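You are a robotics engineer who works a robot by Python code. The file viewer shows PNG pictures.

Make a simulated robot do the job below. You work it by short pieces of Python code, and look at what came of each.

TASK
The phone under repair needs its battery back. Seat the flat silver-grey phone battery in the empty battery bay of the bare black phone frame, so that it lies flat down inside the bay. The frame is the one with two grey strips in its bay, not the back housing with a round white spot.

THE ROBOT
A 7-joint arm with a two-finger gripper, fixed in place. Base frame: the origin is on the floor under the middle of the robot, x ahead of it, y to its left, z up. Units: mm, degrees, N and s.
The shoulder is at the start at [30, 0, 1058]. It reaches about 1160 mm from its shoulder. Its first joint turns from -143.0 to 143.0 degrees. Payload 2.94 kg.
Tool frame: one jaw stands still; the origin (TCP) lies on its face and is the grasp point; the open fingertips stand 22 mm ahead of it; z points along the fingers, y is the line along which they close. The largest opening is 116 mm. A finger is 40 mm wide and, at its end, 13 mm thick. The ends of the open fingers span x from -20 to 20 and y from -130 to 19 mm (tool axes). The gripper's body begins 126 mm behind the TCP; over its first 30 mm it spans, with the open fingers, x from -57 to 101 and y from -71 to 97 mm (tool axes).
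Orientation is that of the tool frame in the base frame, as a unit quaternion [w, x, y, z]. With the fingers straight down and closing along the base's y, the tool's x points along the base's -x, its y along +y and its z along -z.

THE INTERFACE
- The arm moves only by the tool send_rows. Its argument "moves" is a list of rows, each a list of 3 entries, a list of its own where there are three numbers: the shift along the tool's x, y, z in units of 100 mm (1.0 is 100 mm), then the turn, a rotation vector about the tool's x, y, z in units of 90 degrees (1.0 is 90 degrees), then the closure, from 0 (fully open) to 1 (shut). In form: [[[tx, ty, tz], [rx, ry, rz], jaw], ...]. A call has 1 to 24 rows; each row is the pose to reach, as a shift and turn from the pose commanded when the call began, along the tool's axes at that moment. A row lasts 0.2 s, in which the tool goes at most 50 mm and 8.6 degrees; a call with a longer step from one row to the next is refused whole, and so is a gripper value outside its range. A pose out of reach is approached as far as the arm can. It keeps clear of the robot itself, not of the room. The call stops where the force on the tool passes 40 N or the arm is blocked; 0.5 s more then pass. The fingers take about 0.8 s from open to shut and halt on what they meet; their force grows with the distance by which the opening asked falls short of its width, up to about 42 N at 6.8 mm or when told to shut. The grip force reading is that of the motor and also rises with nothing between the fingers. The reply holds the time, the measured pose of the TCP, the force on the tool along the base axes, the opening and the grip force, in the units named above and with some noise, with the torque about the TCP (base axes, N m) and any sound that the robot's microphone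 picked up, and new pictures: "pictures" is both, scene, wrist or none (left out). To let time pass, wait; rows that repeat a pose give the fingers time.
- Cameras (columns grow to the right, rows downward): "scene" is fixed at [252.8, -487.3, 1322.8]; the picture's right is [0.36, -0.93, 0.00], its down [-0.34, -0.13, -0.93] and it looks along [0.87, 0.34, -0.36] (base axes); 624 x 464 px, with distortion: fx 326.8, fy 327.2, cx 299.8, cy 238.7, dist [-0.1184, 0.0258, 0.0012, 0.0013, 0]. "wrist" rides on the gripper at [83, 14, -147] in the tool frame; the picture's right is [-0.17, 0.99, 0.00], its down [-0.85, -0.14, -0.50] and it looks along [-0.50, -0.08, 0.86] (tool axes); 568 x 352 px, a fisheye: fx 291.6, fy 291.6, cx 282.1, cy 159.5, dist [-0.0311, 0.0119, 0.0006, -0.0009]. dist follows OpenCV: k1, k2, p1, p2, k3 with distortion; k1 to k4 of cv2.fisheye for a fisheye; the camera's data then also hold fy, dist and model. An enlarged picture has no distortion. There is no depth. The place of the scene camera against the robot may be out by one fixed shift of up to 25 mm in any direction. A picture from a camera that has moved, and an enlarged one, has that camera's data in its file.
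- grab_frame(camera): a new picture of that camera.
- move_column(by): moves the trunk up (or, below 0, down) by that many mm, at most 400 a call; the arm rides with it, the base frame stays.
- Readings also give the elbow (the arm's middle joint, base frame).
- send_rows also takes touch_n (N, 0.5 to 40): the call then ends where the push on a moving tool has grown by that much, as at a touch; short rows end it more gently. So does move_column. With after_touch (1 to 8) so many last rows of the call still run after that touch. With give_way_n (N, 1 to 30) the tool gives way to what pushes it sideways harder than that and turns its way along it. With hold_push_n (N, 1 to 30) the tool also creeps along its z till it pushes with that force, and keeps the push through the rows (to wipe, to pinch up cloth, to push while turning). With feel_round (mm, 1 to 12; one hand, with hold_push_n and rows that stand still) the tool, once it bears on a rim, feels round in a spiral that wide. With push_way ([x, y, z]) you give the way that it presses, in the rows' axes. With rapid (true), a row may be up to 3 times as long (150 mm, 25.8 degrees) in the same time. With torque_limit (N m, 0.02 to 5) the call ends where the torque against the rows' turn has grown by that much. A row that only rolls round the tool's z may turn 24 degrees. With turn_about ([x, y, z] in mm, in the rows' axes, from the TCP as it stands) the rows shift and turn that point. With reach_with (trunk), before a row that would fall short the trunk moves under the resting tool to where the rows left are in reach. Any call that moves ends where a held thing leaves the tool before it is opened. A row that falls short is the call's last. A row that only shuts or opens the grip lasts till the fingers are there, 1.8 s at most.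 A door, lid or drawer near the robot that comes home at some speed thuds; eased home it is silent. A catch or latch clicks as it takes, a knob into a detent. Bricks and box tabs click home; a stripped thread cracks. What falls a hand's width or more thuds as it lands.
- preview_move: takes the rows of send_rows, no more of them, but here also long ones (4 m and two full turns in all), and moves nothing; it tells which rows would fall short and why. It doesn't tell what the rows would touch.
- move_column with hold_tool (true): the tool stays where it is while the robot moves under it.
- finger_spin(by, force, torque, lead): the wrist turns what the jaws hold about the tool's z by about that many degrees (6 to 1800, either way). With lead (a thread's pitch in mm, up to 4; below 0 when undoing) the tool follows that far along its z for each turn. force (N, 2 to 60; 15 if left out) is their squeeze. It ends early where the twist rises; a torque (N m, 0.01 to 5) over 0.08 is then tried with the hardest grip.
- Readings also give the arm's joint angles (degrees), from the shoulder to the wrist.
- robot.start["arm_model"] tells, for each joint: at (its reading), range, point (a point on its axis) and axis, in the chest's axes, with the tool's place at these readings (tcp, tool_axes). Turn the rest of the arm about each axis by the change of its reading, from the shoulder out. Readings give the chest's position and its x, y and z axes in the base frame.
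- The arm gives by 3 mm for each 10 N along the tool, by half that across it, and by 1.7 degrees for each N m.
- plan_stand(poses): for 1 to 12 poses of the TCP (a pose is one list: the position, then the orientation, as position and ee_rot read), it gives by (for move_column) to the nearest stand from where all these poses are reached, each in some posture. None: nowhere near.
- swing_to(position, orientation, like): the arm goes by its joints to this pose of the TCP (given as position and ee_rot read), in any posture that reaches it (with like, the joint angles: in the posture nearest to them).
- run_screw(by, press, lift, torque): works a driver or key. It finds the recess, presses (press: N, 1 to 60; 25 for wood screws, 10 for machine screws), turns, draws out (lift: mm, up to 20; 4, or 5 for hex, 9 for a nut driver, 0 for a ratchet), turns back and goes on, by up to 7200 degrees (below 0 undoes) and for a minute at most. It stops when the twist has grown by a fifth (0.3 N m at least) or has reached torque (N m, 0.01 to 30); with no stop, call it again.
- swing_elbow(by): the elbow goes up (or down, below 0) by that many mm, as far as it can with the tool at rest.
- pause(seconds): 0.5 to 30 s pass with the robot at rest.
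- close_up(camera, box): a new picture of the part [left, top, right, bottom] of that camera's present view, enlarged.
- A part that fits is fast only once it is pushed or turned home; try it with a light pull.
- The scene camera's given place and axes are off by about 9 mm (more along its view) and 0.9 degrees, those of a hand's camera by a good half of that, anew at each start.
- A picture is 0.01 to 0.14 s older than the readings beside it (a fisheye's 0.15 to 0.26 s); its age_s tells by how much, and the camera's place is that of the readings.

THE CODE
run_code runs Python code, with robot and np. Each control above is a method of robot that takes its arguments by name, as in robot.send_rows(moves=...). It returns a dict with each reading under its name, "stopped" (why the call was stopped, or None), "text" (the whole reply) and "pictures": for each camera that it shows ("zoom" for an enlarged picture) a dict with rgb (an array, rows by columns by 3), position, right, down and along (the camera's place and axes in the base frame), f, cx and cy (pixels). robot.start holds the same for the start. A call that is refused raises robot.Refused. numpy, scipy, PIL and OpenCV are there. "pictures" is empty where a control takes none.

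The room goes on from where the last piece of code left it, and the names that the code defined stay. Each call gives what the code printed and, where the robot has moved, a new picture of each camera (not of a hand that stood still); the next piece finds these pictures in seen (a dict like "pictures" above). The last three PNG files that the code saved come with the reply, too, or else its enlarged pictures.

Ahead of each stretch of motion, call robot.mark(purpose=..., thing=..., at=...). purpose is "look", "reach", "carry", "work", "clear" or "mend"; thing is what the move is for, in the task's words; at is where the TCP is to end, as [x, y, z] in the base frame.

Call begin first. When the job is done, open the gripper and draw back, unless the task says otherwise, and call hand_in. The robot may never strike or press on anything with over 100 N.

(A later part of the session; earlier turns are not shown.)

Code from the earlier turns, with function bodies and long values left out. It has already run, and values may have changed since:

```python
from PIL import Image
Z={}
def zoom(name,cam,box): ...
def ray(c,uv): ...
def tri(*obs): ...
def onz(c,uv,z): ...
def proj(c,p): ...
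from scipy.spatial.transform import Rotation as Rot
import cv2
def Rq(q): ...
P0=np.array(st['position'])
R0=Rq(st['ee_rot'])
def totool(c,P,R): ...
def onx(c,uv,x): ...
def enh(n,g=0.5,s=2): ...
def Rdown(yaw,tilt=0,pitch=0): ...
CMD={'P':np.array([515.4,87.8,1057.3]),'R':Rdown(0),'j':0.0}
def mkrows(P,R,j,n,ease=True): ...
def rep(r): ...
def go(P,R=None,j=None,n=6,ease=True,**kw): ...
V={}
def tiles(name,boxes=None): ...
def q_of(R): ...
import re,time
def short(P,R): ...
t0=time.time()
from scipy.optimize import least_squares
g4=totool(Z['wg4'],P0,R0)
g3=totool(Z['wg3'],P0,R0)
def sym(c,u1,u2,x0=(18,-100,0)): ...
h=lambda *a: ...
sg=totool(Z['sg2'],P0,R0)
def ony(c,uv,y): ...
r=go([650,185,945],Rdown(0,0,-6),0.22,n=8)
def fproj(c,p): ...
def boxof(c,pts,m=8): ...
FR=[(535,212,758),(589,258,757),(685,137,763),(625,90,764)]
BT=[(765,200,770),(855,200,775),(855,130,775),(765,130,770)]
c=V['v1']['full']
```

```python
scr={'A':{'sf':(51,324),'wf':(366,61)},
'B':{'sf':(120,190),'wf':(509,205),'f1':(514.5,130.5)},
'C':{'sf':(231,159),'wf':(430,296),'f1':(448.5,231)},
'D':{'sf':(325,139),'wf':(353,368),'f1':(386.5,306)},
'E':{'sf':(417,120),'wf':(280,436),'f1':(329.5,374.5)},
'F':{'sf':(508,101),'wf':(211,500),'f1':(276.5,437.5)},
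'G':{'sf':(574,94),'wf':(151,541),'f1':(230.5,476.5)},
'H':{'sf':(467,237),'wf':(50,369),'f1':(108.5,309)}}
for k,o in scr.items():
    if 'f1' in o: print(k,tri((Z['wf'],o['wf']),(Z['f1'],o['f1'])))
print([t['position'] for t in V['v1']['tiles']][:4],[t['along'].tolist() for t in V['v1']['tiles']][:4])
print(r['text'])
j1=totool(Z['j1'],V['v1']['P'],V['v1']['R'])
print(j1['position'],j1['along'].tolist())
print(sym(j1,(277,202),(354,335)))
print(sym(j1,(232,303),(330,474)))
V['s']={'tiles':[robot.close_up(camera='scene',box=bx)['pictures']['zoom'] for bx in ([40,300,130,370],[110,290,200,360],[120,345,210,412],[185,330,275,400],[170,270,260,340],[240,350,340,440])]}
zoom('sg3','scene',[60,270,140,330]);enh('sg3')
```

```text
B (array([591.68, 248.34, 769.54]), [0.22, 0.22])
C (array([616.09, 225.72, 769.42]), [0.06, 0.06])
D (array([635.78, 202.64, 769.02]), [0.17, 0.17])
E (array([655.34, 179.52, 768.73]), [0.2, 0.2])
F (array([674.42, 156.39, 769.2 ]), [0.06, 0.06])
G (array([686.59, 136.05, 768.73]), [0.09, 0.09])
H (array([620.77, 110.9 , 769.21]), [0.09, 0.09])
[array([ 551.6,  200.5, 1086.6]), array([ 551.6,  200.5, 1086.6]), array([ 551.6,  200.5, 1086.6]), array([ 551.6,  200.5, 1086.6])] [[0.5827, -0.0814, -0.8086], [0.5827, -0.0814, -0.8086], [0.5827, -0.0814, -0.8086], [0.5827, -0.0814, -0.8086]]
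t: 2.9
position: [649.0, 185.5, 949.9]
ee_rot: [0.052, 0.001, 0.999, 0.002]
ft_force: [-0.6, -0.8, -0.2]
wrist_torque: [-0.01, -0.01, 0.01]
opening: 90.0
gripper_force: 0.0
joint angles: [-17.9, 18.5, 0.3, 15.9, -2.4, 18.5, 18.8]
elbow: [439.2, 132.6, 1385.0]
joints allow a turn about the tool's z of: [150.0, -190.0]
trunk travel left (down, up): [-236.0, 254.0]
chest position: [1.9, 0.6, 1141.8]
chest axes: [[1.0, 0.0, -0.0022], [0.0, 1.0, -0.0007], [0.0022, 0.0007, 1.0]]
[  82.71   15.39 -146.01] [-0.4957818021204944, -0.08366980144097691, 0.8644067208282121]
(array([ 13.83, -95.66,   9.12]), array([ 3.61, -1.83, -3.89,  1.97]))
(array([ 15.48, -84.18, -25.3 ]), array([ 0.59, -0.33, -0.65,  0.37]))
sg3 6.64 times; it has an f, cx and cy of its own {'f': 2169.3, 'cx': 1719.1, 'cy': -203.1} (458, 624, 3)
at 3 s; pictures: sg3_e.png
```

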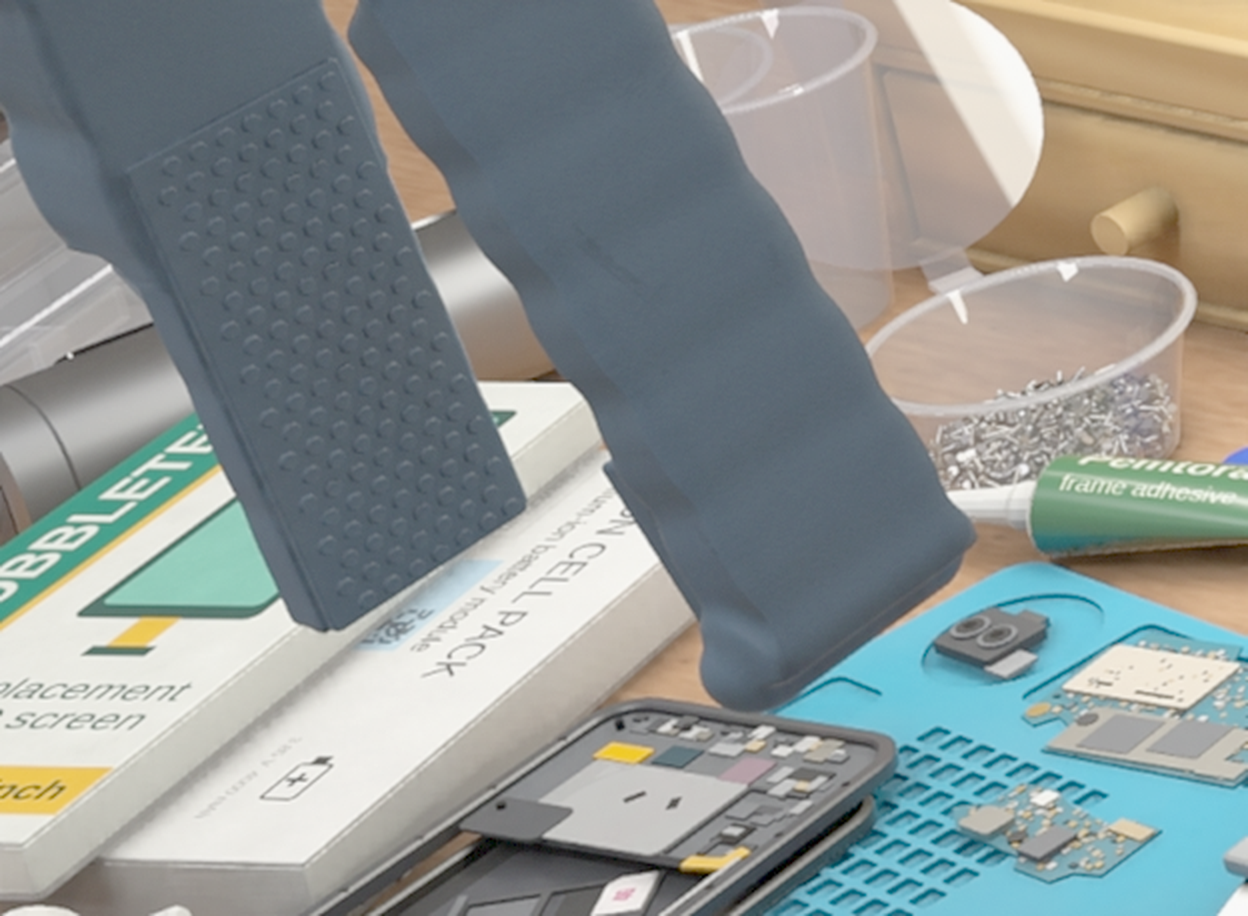

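```python
def projN(c,P):
    v=P-c['position'];w=v@c['along']
    return np.stack([c['cx']+c['f']*(v@c['right'])/w,c['cy']+c['f']*(v@c['down'])/w],-1)
def ortho(c,cen,yaw,z,W,H,s):
    # picture: right = direction yaw-90, up = direction yaw ; s px/mm
    a=np.radians(yaw);eu=np.array([np.sin(a),-np.cos(a),0]);ev=np.array([-np.cos(a),-np.sin(a),0])
    u,v=np.meshgrid((np.arange(int(W*s))-W*s/2)/s,(np.arange(int(H*s))-H*s/2)/s)
    Pw=np.array([cen[0],cen[1],z])+u[...,None]*eu+v[...,None]*ev
    m=projN(c,Pw).astype(np.float32)
    return cv2.remap(c['rgb'],m[...,0],m[...,1],cv2.INTER_CUBIC),m,Pw
sift=cv2.SIFT_create(contrastThreshold=0.02)
def feats(name,s=2.0):
    K=[];D=[];XY=[]
    for c in V[name]['tiles']:
        im,m,Pw=ortho(c,(740,150),0,765,640,480,s)
        Hh,Ww=c['rgb'].shape[:2]
        mask=((m[...,0]>8)&(m[...,0]<Ww-8)&(m[...,1]>8)&(m[...,1]<Hh-8)).astype(np.uint8)
        g=(255*(cv2.cvtColor(im,cv2.COLOR_RGB2GRAY)/255.)**0.7).astype(np.uint8)
        kp,de=sift.detectAndCompute(g,mask)
        if not kp: continue
        pt=np.array([k.pt for k in kp])-0.25
        W3=np.stack([740-(pt[:,1]-240*s)/s,150-(pt[:,0]-320*s)/s,np.full(len(pt),765.)],1)
        uv=projN(c,W3)
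        K.append((uv-[c['cx'],c['cy']])/c['f']);D.append(de);XY.append(W3[:,:2])
    V[name]['K']=np.vstack(K);V[name]['D']=np.vstack(D);V[name]['XY']=np.vstack(XY)
    c=V[name]['tiles'][0];V[name]['C']=np.array(c['position']);V[name]['M']=np.stack([c['right'],c['down'],c['along']],1)
def match(a,b,rad=30,thr=230):
    A,B=V[a],V[b];out=[]
    from scipy.spatial import cKDTree
    T=cKDTree(B['XY'])
    for i,l in enumerate(T.query_ball_point(A['XY'],rad)):
        if len(l)<2: continue
        l=np.array(l);d=np.linalg.norm(B['D'][l]-A['D'][i],axis=1);o=np.argsort(d)
        far=[k for k in o[1:8] if np.linalg.norm(B['XY'][l[k]]-B['XY'][l[o[0]]])>1]
        if d[o[0]]<thr and (not far or d[o[0]]<0.7*d[far[0]]): out.append(np.r_[A['K'][i],B['K'][l[o[0]]]])
    return np.unique(np.round(np.array(out),5),axis=0)
V['v0']['tiles']+= [Z['wf'],Z['w0b']];V['v1']['tiles']+=[Z['f1'],Z['b1']];V['s']['tiles']+=[Z['sf'],Z['sb']]
for n in('v0','v1','s'):feats(n)
MM={('v0','v1'):match('v0','v1',12),('v0','s'):match('v0','s',45),('v1','s'):match('v1','s',45)}
print({k:len(v) for k,v in MM.items()})
def pose(x,n,names):
    v=V[n]
    if n=='s': d=x[6:12]
    else: i=names.index(n);d=x[0:6]+x[12+6*i:18+6*i]
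    return v['C']+v['M']@d[:3],v['M']@Rot.from_rotvec(d[3:],degrees=True).as_matrix()
def epi(x,k,m,names,pts=False):
    (Ca,Ma),(Cb,Mb)=pose(x,k[0],names),pose(x,k[1],names)
    da=np.c_[m[:,:2],np.ones(len(m))]@Ma.T;db=np.c_[m[:,2:],np.ones(len(m))]@Mb.T
    n=np.cross(da,db);nn=np.linalg.norm(n,axis=1)
    if pts:
        t=(np.cross(Cb-Ca,db)*n).sum(1)/nn**2;return Ca+da*t[:,None]
    return n@(Cb-Ca)/nn
def BA(names,x0=None):
    sig=np.r_[[3]*3,[0.4]*3,[20]*3,[0.8]*3,np.tile([0.3]*3+[0.05]*3,len(names))]
    x=np.zeros(len(sig))
    if x0 is not None:x[:len(x0)]=x0
    for sc in ((10,3,1,0.4,0.2) if x0 is None else (2,0.5,0.2)):
        def f(x):
            rs=[x/sig]
            for k,m in MM.items():
                e=epi(x,k,m,names)/sc;rs.append(np.sign(e)*np.sqrt(np.log1p(e*e))*sc/0.2)
            return np.concatenate(rs)
        s=least_squares(f,x);x=s.x
    cov=np.linalg.inv(s.jac.T@s.jac)
    print('wrist',x[:6],'+-',np.sqrt(np.diag(cov))[:6]);print('scene',x[6:12]);print(x[12:].reshape(-1,6))
    for k,m in MM.items():
        e=epi(x,k,m,names);print(k,len(m),(abs(e)<0.5).sum(),round(float(np.median(abs(e))),3))
    return x
names=['v0','v1'];X=BA(names)
def cor(zn,n):
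    c=dict(Z[zn] if isinstance(zn,str) else zn);C,M=pose(X,n,names);c['position']=C;c['right'],c['down'],c['along']=M.T;return c
for k,o in scr.items(): print(k,tri(*[(cor(z,{'sf':'s','wf':'v0','f1':'v1'}[z]),uv) for z,uv in o.items()]))
for s_,w in [((173,248),(302,222)),((331,121),(309,360))]: print(tri((cor('sb','s'),s_),(cor('w0b','v0'),w)))
for s_,w in [((305,283),(121,227)),((459,152),(191,491))]: print(tri((cor('sb','s'),s_),(cor('b1','v1'),w)))
```

```text
{('v0', 'v1'): 2032, ('v0', 's'): 1090, ('v1', 's'): 613}
wrist [ 0.99  4.54 -1.91 -0.19 -0.06 -0.12] +- [2.96 2.94 2.88 0.23 0.13 0.27]
scene [20.12 -4.45  5.16  0.95 -0.65  0.57]
[[ 0.38  0.13  0.43  0.04  0.03  0.  ]
 [-0.37 -0.08 -0.45 -0.04 -0.03 -0.  ]]
('v0', 'v1') 2032 1766 0.086
('v0', 's') 1090 919 0.098
('v1', 's') 613 502 0.107
A (array([547.43, 207.47, 776.85]), [0.07, 0.07])
B (array([594.56, 247.12, 777.33]), [0.03, 0.1, 0.07])
C (array([618.83, 224.72, 777.38]), [0.15, 0.12, 0.06])
D (array([638.11, 201.85, 777.56]), [0.01, 0.07, 0.06])
E (array([657.34, 179.02, 777.52]), [0.14, 0.18, 0.07])
F (array([676.63, 156.12, 777.39]), [0.03, 0.1, 0.07])
G (array([688.47, 136.03, 777.34]), [0.14, 0.09, 0.06])
H (array([623.43, 111.05, 777.42]), [0.17, 0.13, 0.05])
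(array([782.3 , 193.01, 783.54]), [0.03, 0.03])
(array([858.72, 192.85, 789.46]), [0.36, 0.36])
(array([781.94, 130.86, 785.12]), [0.3, 0.3])
(array([858.83, 130.85, 789.7 ]), [0.16, 0.16])
at 3 s; pictures: none, as the robot has not moved
```

```python
import matplotlib
matplotlib.use('Agg')
```

```text
Traceback (most recent call last):
  File "code13", line 1, in <module>
    import matplotlib
ModuleNotFoundError: No module named 'matplotlib'
at 3 s; pictures: none, as the robot has not moved
```

```python
def oimg(c,cen,yaw,z,W,H,s,g=0.55,step=10):
    im,m,Pw=ortho(c,cen,yaw,z,W,H,s)
    im=np.ascontiguousarray((255*(im/255.)**g).astype(np.uint8))
    for u in range(-int(W/2)//step*step,int(W/2)+1,step):
        x=int(round(W*s/2+u*s));cv2.line(im,(x,0),(x,12),(255,0,0),1);cv2.putText(im,str(u),(x+2,22),0,0.4,(255,0,0),1)
    for v in range(-int(H/2)//step*step,int(H/2)+1,step):
        y=int(round(H*s/2-v*s));cv2.line(im,(0,y),(12,y),(255,0,0),1);cv2.putText(im,str(v),(14,y+4),0,0.4,(255,0,0),1)
    return im
def screws():
    mp={'sf':'s','wf':'v0','f1':'v1'}
    return {k:tri(*[(cor(z,mp[z]),uv) for z,uv in o.items()])[0] for k,o in scr.items()}
SP=screws();d=SP['F']-SP['C'];fy=np.degrees(np.arctan2(d[1],d[0]));fc=(SP['A']+SP['G'])/2;print(fy,fc)
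zoom('f1b','wrist',[212,0,318,85]);zoom('sf2','scene',[70,358,120,392])
ims=[oimg(cor(z,n),fc,fy+90,fc[2]-0.3,110,90,10) for z,n in(('f1b','v1'),('wf','v0'),('sf2','s'))]
for i,im in enumerate(ims):Image.fromarray(im).save(f'o{i}.png')
for k,m in MM.items():
    p=epi(X,k,m,names,True);e=epi(X,k,m,names)
    ok=(abs(e)<0.4)&(p[:,0]>780)&(p[:,0]<860)&(p[:,1]>130)&(p[:,1]<194)
    print(k);print(p[ok])
    ok=(abs(e)<0.4)&(p[:,0]>600)&(p[:,0]<660)&(p[:,1]>20)&(p[:,1]<80);print('mat',np.median(p[ok,2]),ok.sum())
    ok=(abs(e)<0.4)&(p[:,0]>540)&(p[:,0]<590)&(p[:,1]>-50)&(p[:,1]<140);print('table',np.median(p[ok,2]),ok.sum())
```

```text
-49.88060127274036 [617.95 171.75 777.1 ]
f1b 4.68 times; it has an f, cx and cy of its own {'f': 1363.3, 'cx': 377.7, 'cy': 892.4} (568, 568, 3)
sf2 10.22 times; it has an f, cx and cy of its own {'f': 3339.4, 'cx': 2563.8, 'cy': -1263.0} (458, 624, 3)
('v0', 'v1')
[]
mat 769.6679305570302 10
table 766.3551993505976 62
('v0', 's')
[[815.89 169.08 787.84]
 [796.47 173.23 786.69]
 [832.04 171.61 788.52]
 [830.47 172.   788.6 ]
 [841.05 173.36 789.56]
 [846.18 176.06 789.47]
 [819.67 179.42 788.15]
 [783.53 189.34 785.53]
 [857.56 186.74 792.74]
 [855.48 189.34 790.15]
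 [855.45 189.38 790.08]
 [855.59 189.37 790.22]
 [855.58 189.42 790.12]]
mat 769.607711926926 11
table 766.4903997682571 25
('v1', 's')
[[806.45 142.09 787.21]
 [821.43 142.2  788.19]]
mat 769.6447228740327 8
table 766.4692369601485 24
at 3 s; pictures: o0.png, o1.png, o2.png
```

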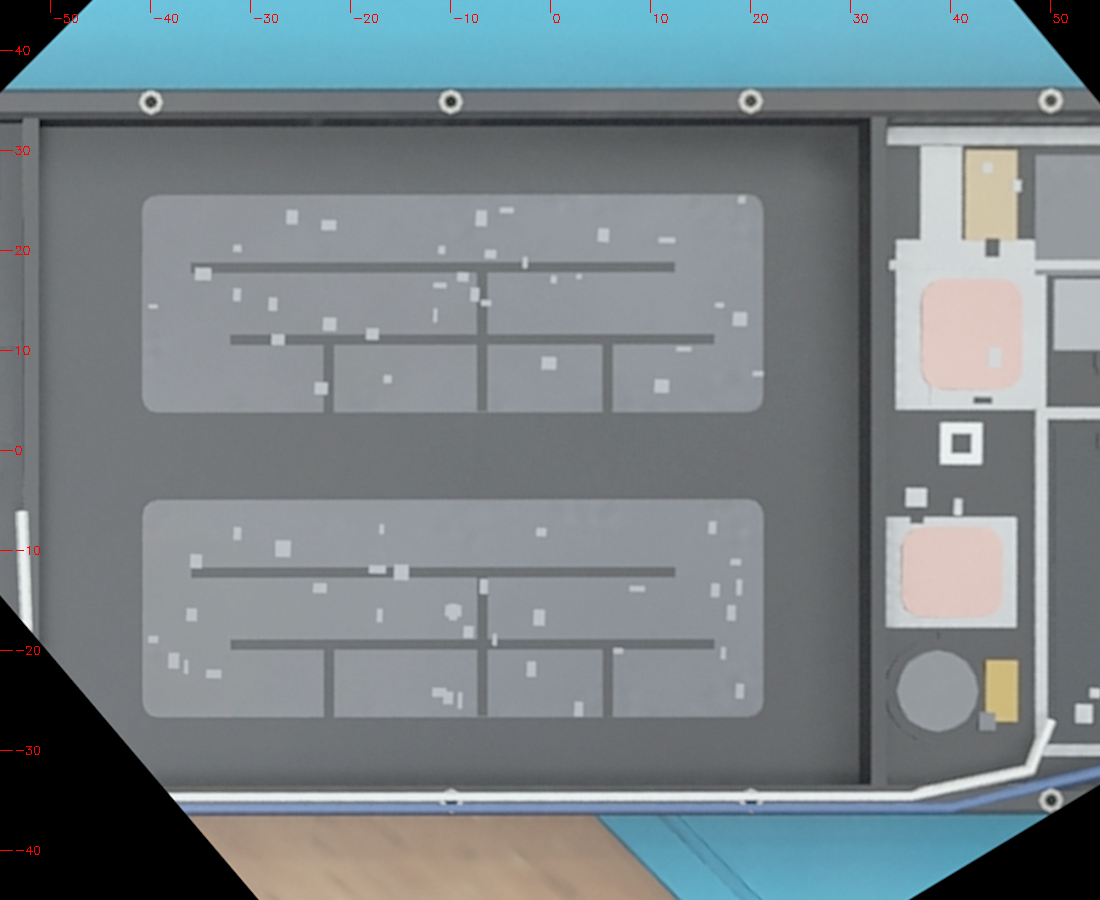

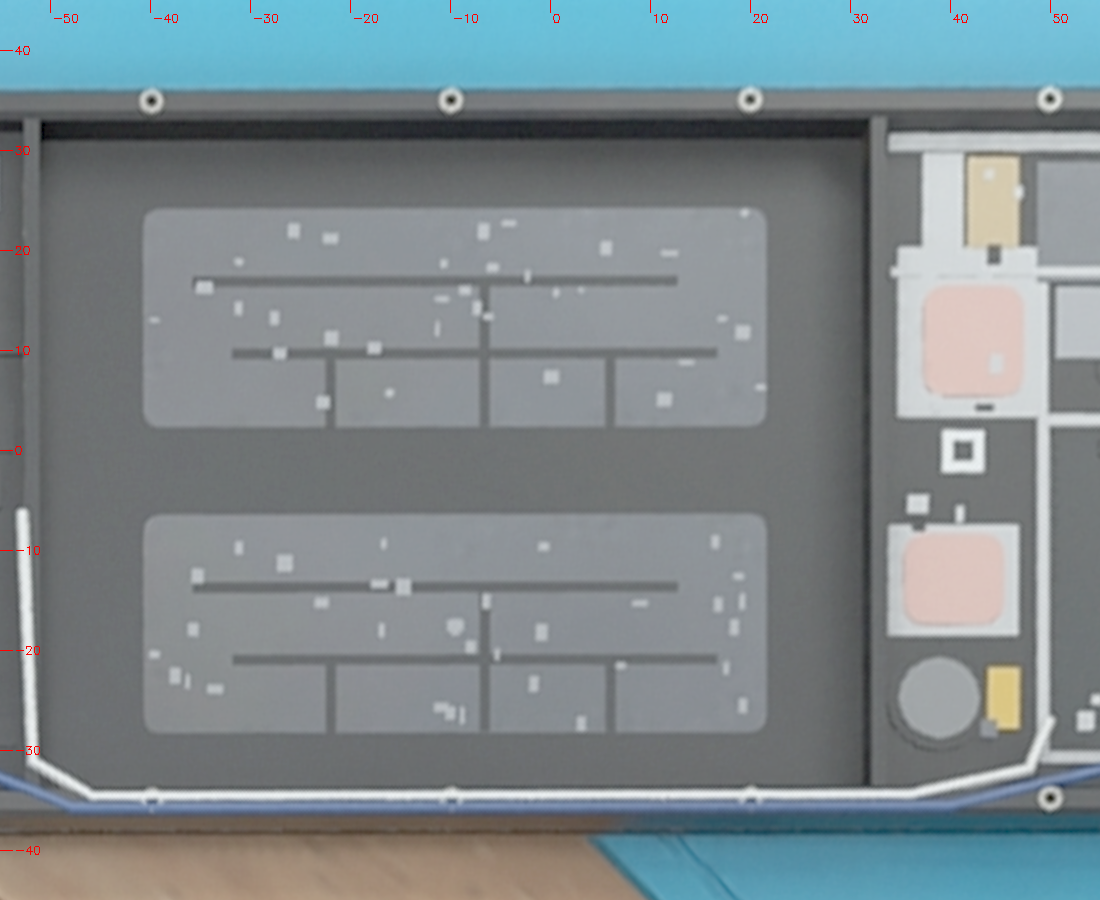

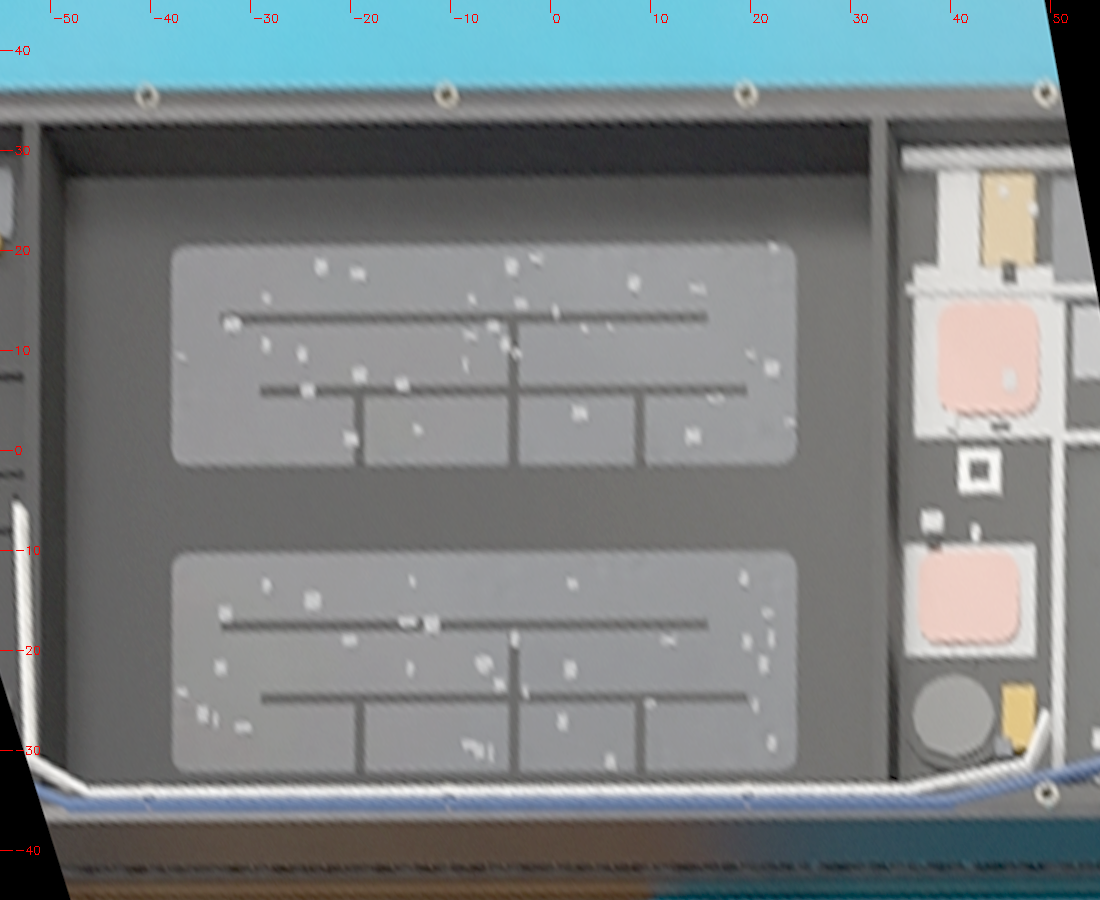

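```python
for pit in (-14,-15,-16,-17,-18):
    print(pit,[short([x,197,803],Rdown(0,0,pit)) for x in (808,815,822,829)])
zoom('sb2','scene',[138,312,178,342]);enh('sb2',0.6)
Image.fromarray(oimg(cor('sb','s'),(820,162),0,785,130,150,6)).save('o0.png')
Image.fromarray(oimg(cor('w0b','v0'),(820,162),0,785,130,150,6)).save('o1.png')
```

```text
-14 [(4.0, 0.0), (13.0, 0.0), (24.0, 1.0), (34.0, 1.0)]
-15 [0, (7.0, 0.0), (17.0, 1.0), (27.0, 1.0)]
-16 [0, 0, (10.0, 0.0), (21.0, 1.0)]
-17 [0, 0, 0, (14.0, 1.0)]
-18 [0, 0, 0, (6.0, 0.0)]
sb2 13.22 times; it has an f, cx and cy of its own {'f': 4320.8, 'cx': 2253.3, 'cy': -976.2} (458, 624, 3)
at 3 s; pictures: scene, wrist, sb2_e.png, o0.png, o1.png
```

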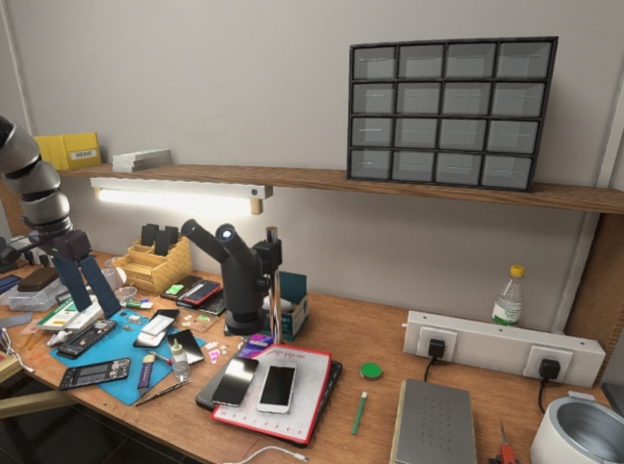

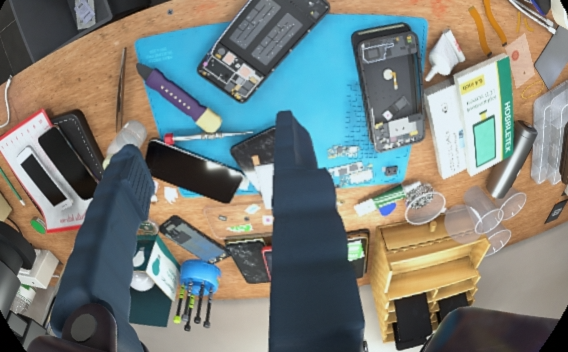

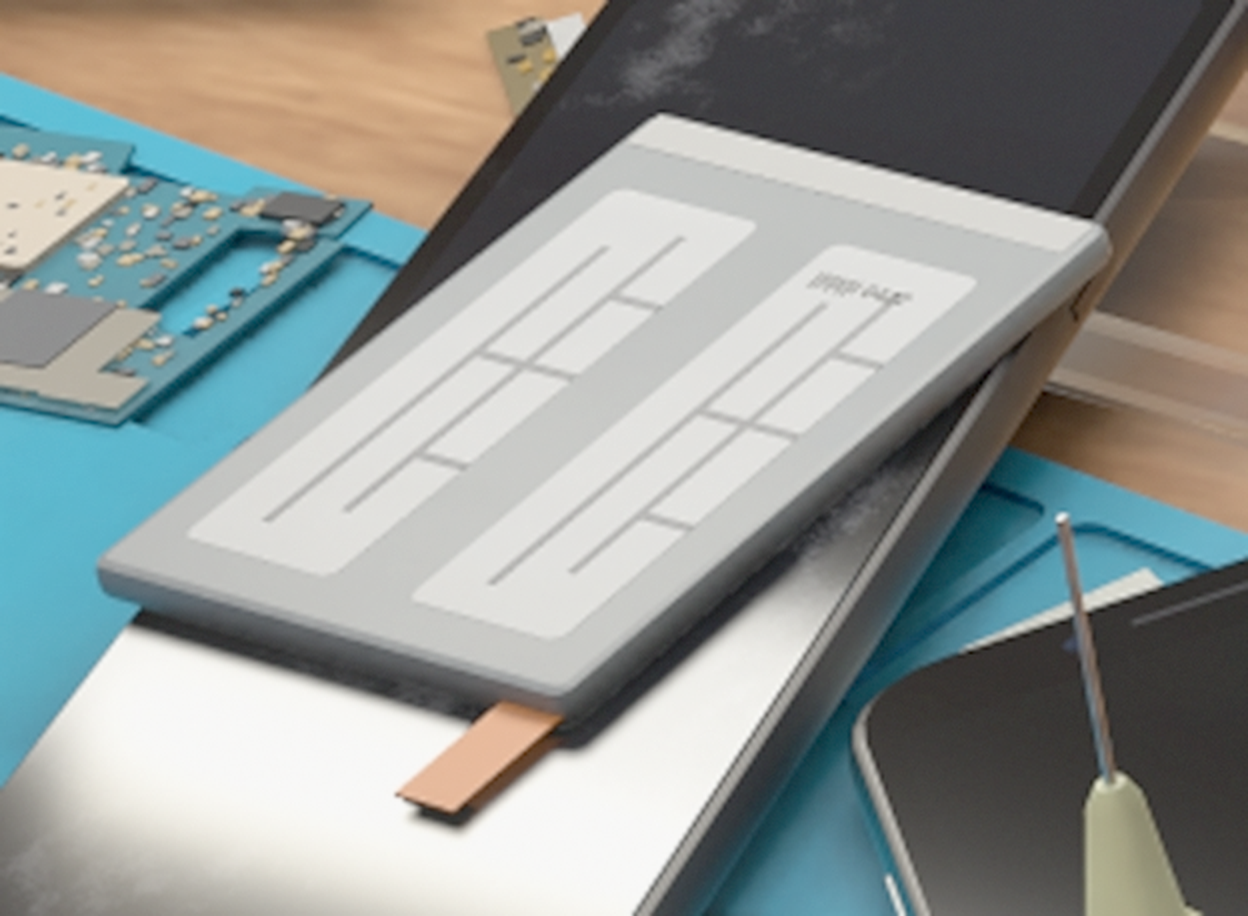

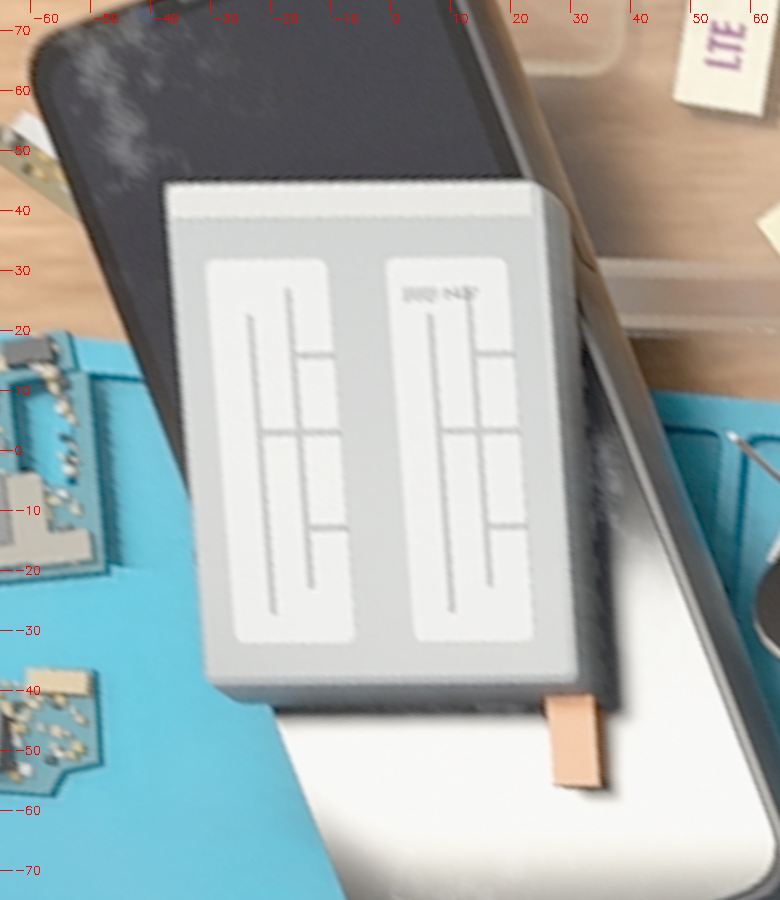

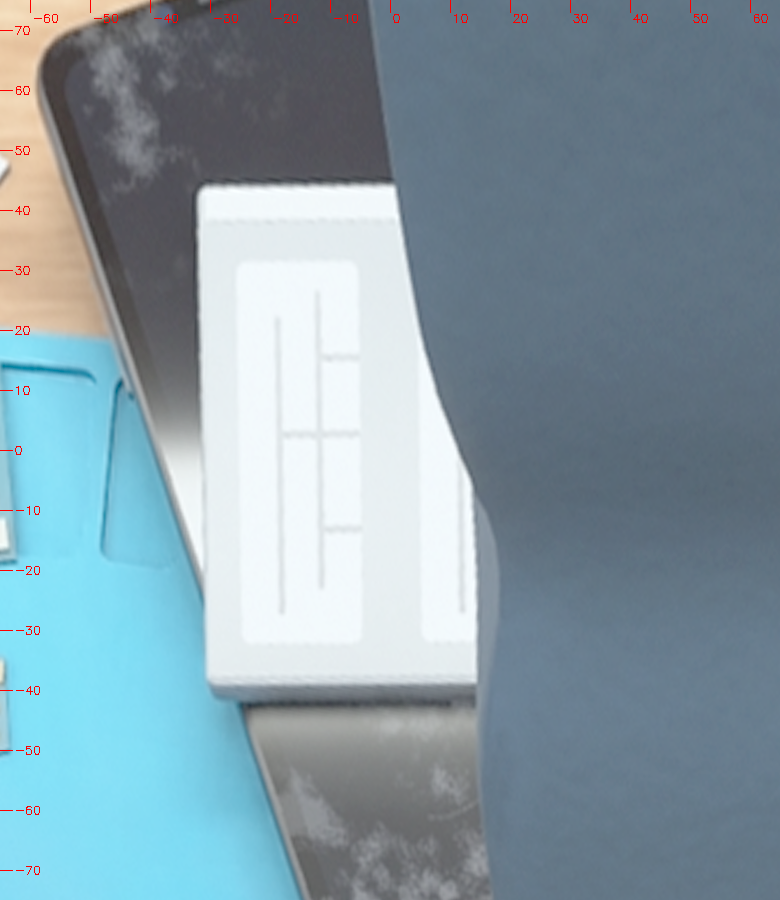

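```python
CMD['P']=np.array([649.5,186,949.])
r=go([803,200,846],Rdown(0,0,-17),0.36,n=8)
print(r['text'])
tiles('v2')
print(V['v2']['tiles'][0]['position'],V['v2']['full']['position'])
c=V['v2']['full']
BT=[(775,200,785),(862,200,790),(862,125,790),(775,125,785)]
zoom('b2','wrist',boxof(c,BT,8));zoom('j2','wrist',[115,115,195,215]);enh('j2');enh('b2',0.7)
zoom('sg4','scene',[130,285,200,345]);enh('sg4')
```

```text
{'stopped': None, 't': 5.0, 'position': [804.3, 197.6, 842.9], 'ee_rot': [0.142, 0.002, 0.99, -0.001], 'ft_force': [-0.3, -0.4, -0.2], 'wrist_torque': [-0.01, -0.05, 0.04], 'opening': 75.0, 'gripper_force': 0.0, 'joint angles': [-15.3, 29.8, -0.7, 3.2, -5.3, 20.7, 18.8]}
t: 5.0
position: [804.3, 197.6, 842.9]
ee_rot: [0.142, 0.002, 0.99, -0.001]
ft_force: [-0.3, -0.4, -0.2]
wrist_torque: [-0.01, -0.05, 0.04]
opening: 75.0
gripper_force: 0.0
joint angles: [-15.3, 29.8, -0.7, 3.2, -5.3, 20.7, 18.8]
elbow: [511.2, 137.7, 1216.8]
joints allow a turn about the tool's z of: [160.0, -190.0]
trunk travel left (down, up): [-236.0, 254.0]
chest position: [2.8, 0.7, 1141.6]
chest axes: [[1.0, 0.0, -0.0026], [0.0, 1.0, -0.0009], [0.0026, 0.0009, 1.0]]
[683.6 212.5 960.2] [683.6 212.5 960.2]
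b2 3.76 times; it has an f, cx and cy of its own {'f': 1095.7, 'cx': 501.1, 'cy': 460.5} (568, 568, 3)
j2 4.92 times; it has an f, cx and cy of its own {'f': 1435.3, 'cx': 981.2, 'cy': 251.5} (568, 568, 3)
sg4 7.15 times; it has an f, cx and cy of its own {'f': 2335.6, 'cx': 1309.7, 'cy': -334.6} (458, 624, 3)
at 5 s; pictures: scene, wrist, j2_e.png, b2_e.png, sg4_e.png
```

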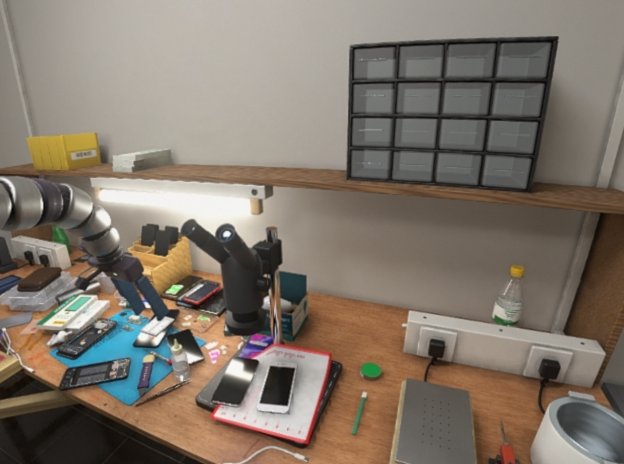

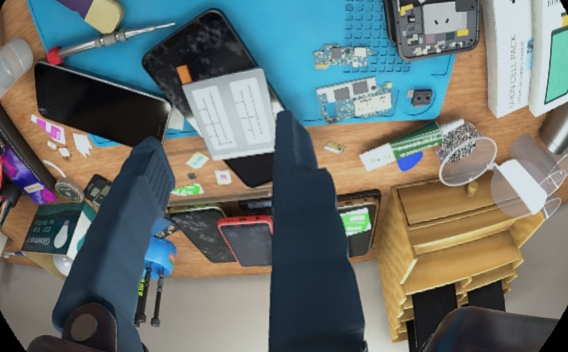

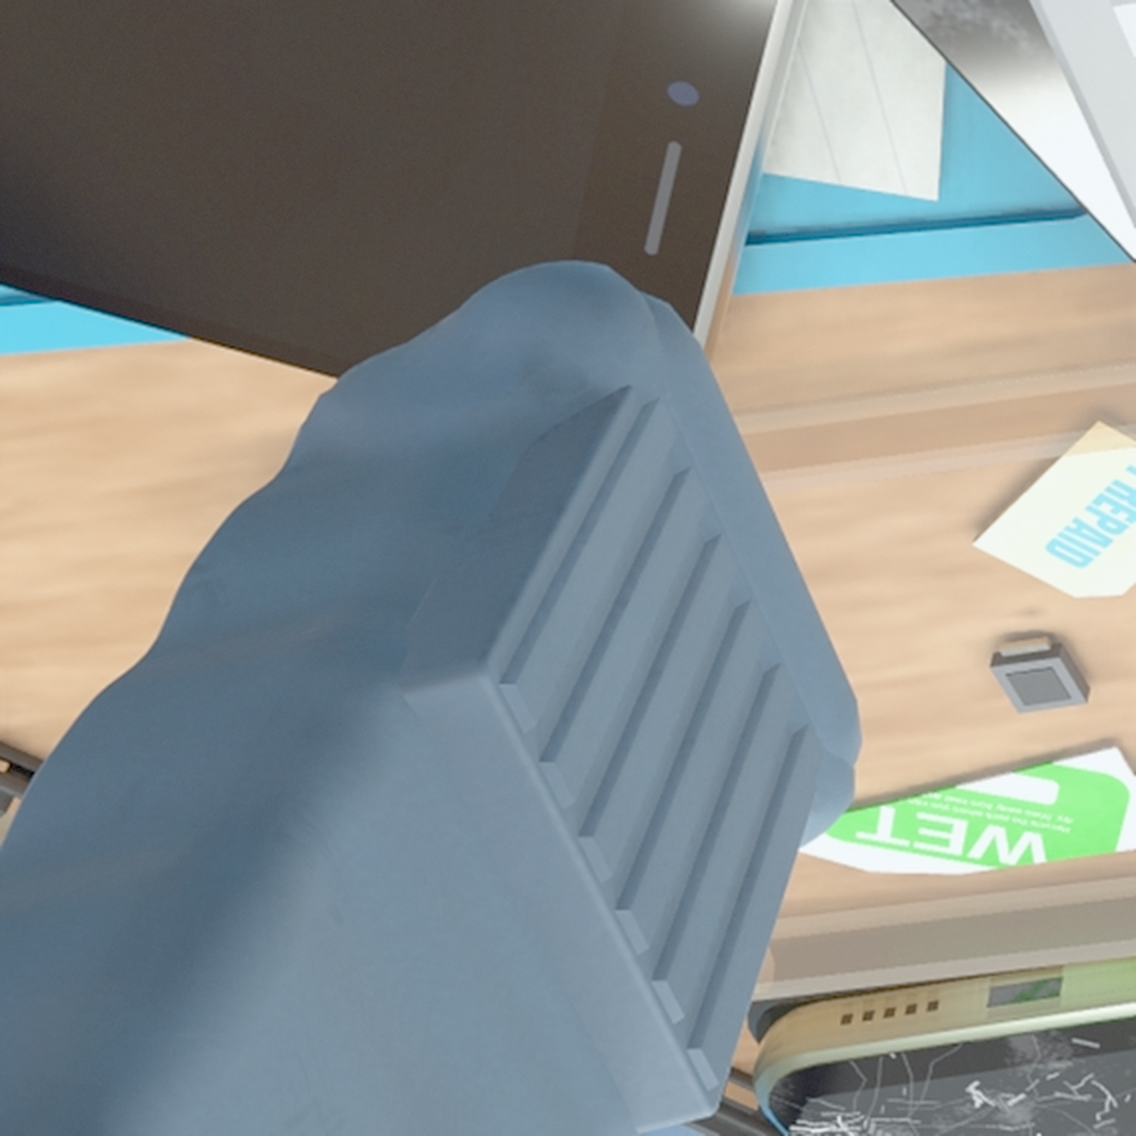

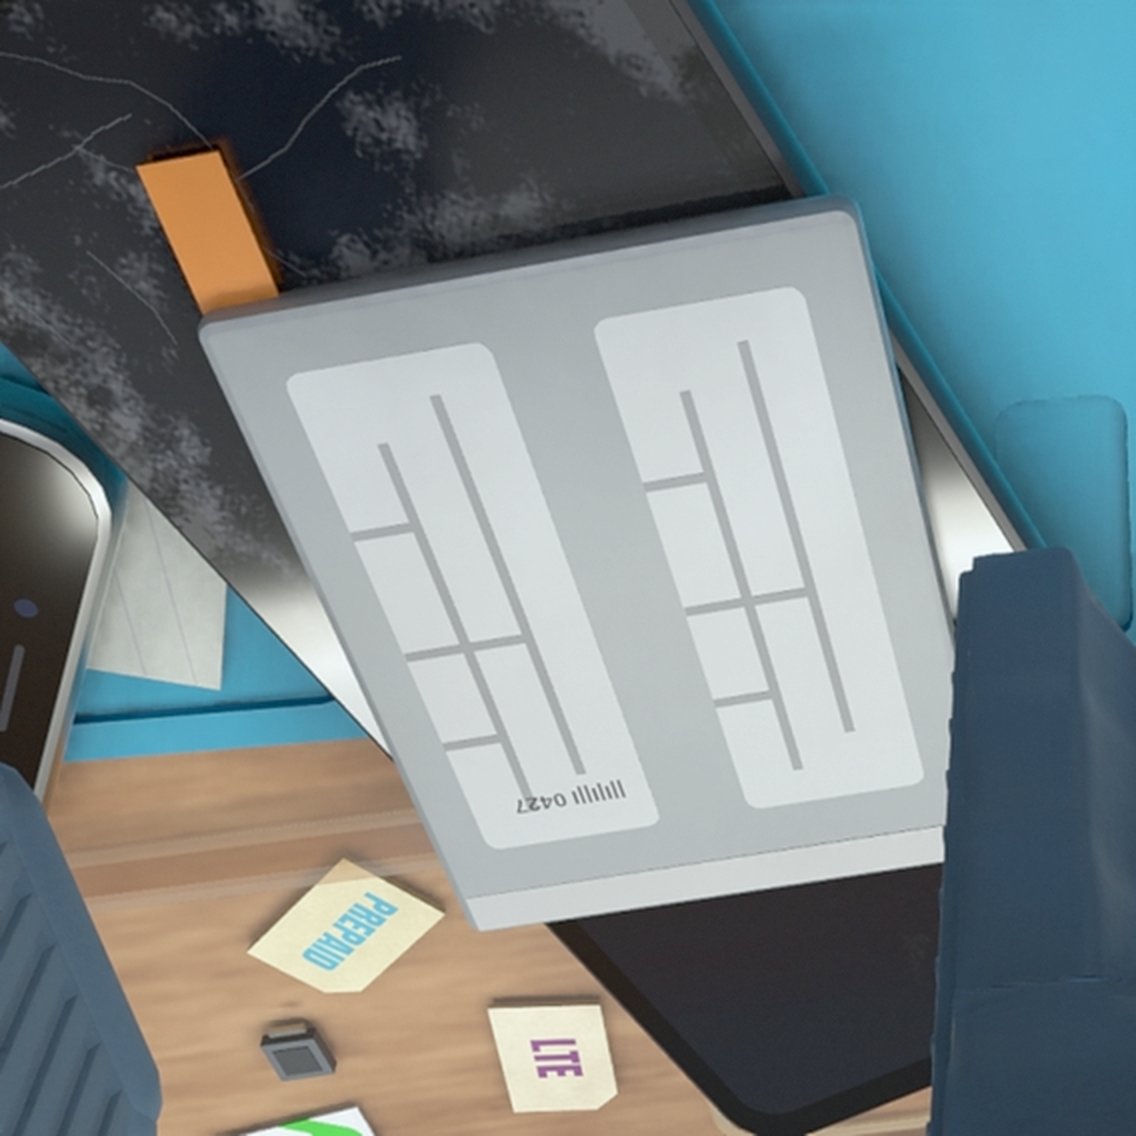

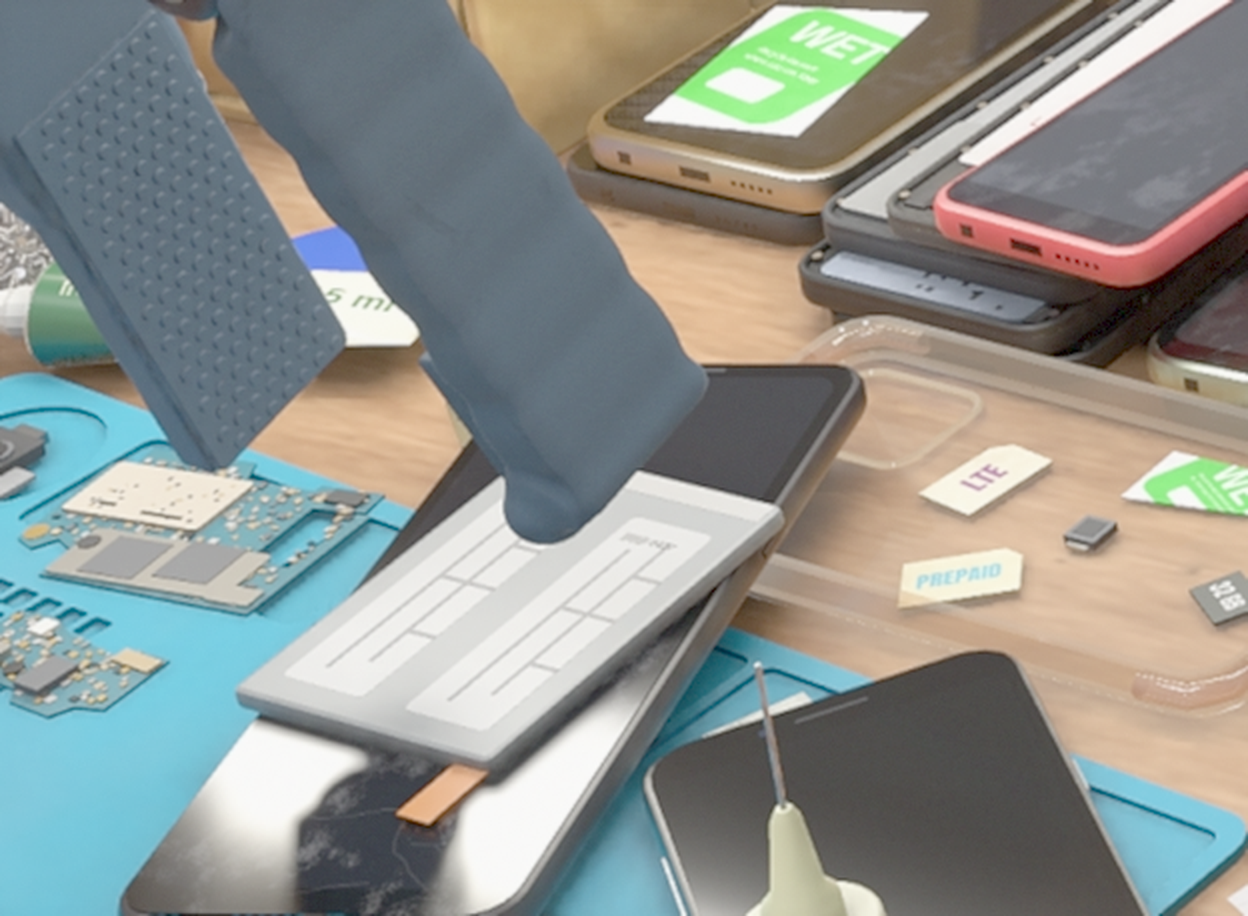

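```python
V['v2']['tiles']+=[Z['b2']];feats('v2',2.0)
MM[('v0','v2')]=match('v0','v2',15);MM[('v1','v2')]=match('v1','v2',15);MM[('v2','s')]=match('v2','s',45)
names=['v0','v1','v2'];X=BA(names,X)
bp={ # label line points: b2 (2x), sb2 (2x)
'L_long_near':((743,341),(266,521)),'L_short_near':((685,391),(345,511)),'L_long_far':((849,731),(607,246)),'L_short_far':((797,769),(683,236)),'L_cross':((749,601),(528,367)),
'R_long_near':((435,395),(490,584)),'R_short_near':((383,444),(571,573)),'R_long_far':((581,773),(825,305)),'R_cross':((465,649),(748,425))}
BP={}
for k,(a_,b_) in bp.items():
    BP[k],e=tri((cor('b2','v2'),h(*a_)),(cor('sb2','s'),h(*b_)));print(k,BP[k],e)
Q=np.array(list(BP.values()));A_=np.c_[Q[:,0]-820,Q[:,1]-162,np.ones(len(Q))];pl=np.linalg.lstsq(A_,Q[:,2],rcond=None)[0];print(np.degrees(pl[:2]),pl[2])
print('pad corner',tri((cor('b2','v2'),h(962,574)),(cor('sg4','s'),h(220,470))))
print(screws())
# camera in tool frame (nominal), averaged
Ms=[V[n]['R'].T@V[n]['M'] for n in names];MT=Rot.from_matrix(Ms).mean().as_matrix();CT=np.mean([V[n]['R'].T@(V[n]['C']-V[n]['P']) for n in names],0);print(CT,MT.tolist())
CT=np.array([82.8,14.3,-146.8])
def toolpose(c):
    M=np.stack([c['right'],c['down'],c['along']],1);R=Rot.from_matrix(M@MT.T).as_matrix();return np.array(c['position'])-R@CT,R
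for n,zs,us in (('v0','sg2',(290,633)),('v1','sg3',(331,631)),('v2','sg4',(220,470))):
    P,R=toolpose(V[n]['tiles'][0]);p,e=tri((cor('wg3',n),h(335,183)),(cor(zs,'s'),h(*us)));print(n,P,R.T@(p-P),e)
for k,m in MM.items():
    p=epi(X,k,m,names,True);e=epi(X,k,m,names)
    ok=(abs(e)<0.3)&(p[:,0]>742)&(p[:,0]<778)&(p[:,1]>115)&(p[:,1]<172)|((abs(e)<0.3)&(p[:,0]>862)&(p[:,0]<890)&(p[:,1]>160)&(p[:,1]<215))
    print(k);print(p[ok][::2])
```

```text
wrist [ 1.81 10.7   0.82  0.08 -0.26 -0.17] +- [2.96 2.69 2.69 0.16 0.08 0.18]
scene [22.36 -9.28  9.86  0.73 -0.57  0.57]
[[ 0.43  0.4   0.2  -0.05  0.08  0.04]
 [-0.71 -0.61  0.28 -0.13  0.01  0.03]
 [ 0.29  0.32 -0.47  0.18 -0.1  -0.07]]
('v0', 'v1') 2032 1766 0.085
('v0', 's') 1090 918 0.097
('v1', 's') 613 502 0.11
('v0', 'v2') 662 530 0.101
('v1', 'v2') 701 545 0.119
('v2', 's') 223 186 0.113
L_long_near [797.12 178.29 785.81] [0.06, 0.06]
L_short_near [801.08 171.65 786.07] [0.0, 0.0]
L_long_far [843.7  178.32 788.63] [0.06, 0.06]
L_short_far [847.7  171.66 788.92] [0.06, 0.06]
L_cross [825.76 171.72 787.02] [0.01, 0.01]
R_long_near [797.16 148.39 786.  ] [0.02, 0.02]
R_short_near [801.24 141.75 786.23] [0.01, 0.01]
R_long_far [843.75 148.48 788.63] [0.03, 0.03]
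R_cross [825.52 141.62 787.71] [0.08, 0.08]
[ 3.38 -0.38] 787.2005649726591
pad corner (array([799.13, 197.69, 823.96]), [0.06, 0.06])
{'A': array([552.91, 206.29, 777.33]), 'B': array([600.08, 245.88, 777.58]), 'C': array([624.33, 223.44, 777.59]), 'D': array([643.58, 200.56, 777.75]), 'E': array([662.78, 177.7 , 777.68]), 'F': array([682.04, 154.78, 777.53]), 'G': array([693.85, 134.67, 777.48]), 'H': array([628.79, 109.77, 777.84])}
[  82.71   14.73 -146.66] [[-0.16471851281701944, -0.8529646258418954, -0.49529704077224684], [0.9863403049007368, -0.14204564742316061, -0.08340166051378431], [0.0007838773314634007, -0.5022692316980312, 0.8647109369181117]]
v0 [ 515.6    87.56 1057.94] [ 9.98  0.28 14.9 ] [0.15, 0.15]
v1 [649.25 186.55 949.19] [10.71 -1.01 15.66] [0.15, 0.15]
v2 [804.28 198.09 842.56] [10.25 -0.51 16.35] [0.09, 0.09]
('v0', 'v1')
[[760.44 146.58 779.73]
 [753.14 149.75 779.26]
 [754.63 150.62 778.58]
 [755.99 151.64 778.99]
 [754.93 154.15 779.21]
 [754.8  154.26 779.61]
 [757.94 154.86 779.16]
 [757.52 154.95 779.94]
 [754.98 158.37 779.35]]
('v0', 's')
[[866.19 189.36 788.58]
 [884.52 197.07 786.47]
 [884.56 197.06 786.52]
 [884.67 197.14 786.49]
 [875.24 200.57 785.99]
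 [883.19 200.75 786.37]
 [887.71 200.73 786.67]
 [875.21 202.66 785.97]
 [888.96 203.17 786.62]
 [870.46 204.46 785.62]
 [882.96 204.23 786.47]
 [883.2  204.33 786.35]
 [887.56 206.71 786.47]
 [880.11 207.5  786.01]
 [885.6  209.43 786.93]
 [885.79 209.74 786.62]
 [886.81 214.17 786.14]]
('v1', 's')
[]
('v0', 'v2')
[[753.34 149.78 778.98]
 [755.81 151.61 779.23]
 [752.   154.5  778.96]
 [757.8  154.83 779.36]
 [757.65 154.97 779.77]
 [760.37 155.62 780.03]
 [750.05 157.19 779.44]
 [754.99 158.37 779.34]
 [750.05 159.87 779.31]
 [760.61 161.13 780.03]
 [749.06 162.7  778.85]
 [758.69 162.64 779.38]
 [751.02 164.77 778.73]
 [763.31 164.13 779.75]
 [757.07 164.64 779.2 ]
 [763.19 164.2  780.12]
 [754.25 165.91 779.3 ]
 [754.12 166.01 779.64]
 [746.96 166.79 778.91]
 [759.74 167.69 779.47]
 [759.62 167.77 779.9 ]]
('v1', 'v2')
[[758.85 124.66 779.7 ]
 [772.02 123.73 780.45]
 [776.88 133.24 783.  ]
 [772.83 136.22 782.29]
 [761.11 143.77 779.95]
 [760.93 146.44 779.27]
 [753.5  149.65 778.64]
 [755.86 151.58 779.16]
 [760.71 151.18 779.21]
 [752.04 154.44 778.94]
 [757.73 154.91 779.48]
 [763.26 154.46 779.9 ]]
('v2', 's')
[]
at 5 s; pictures: none, as the robot has not moved
```

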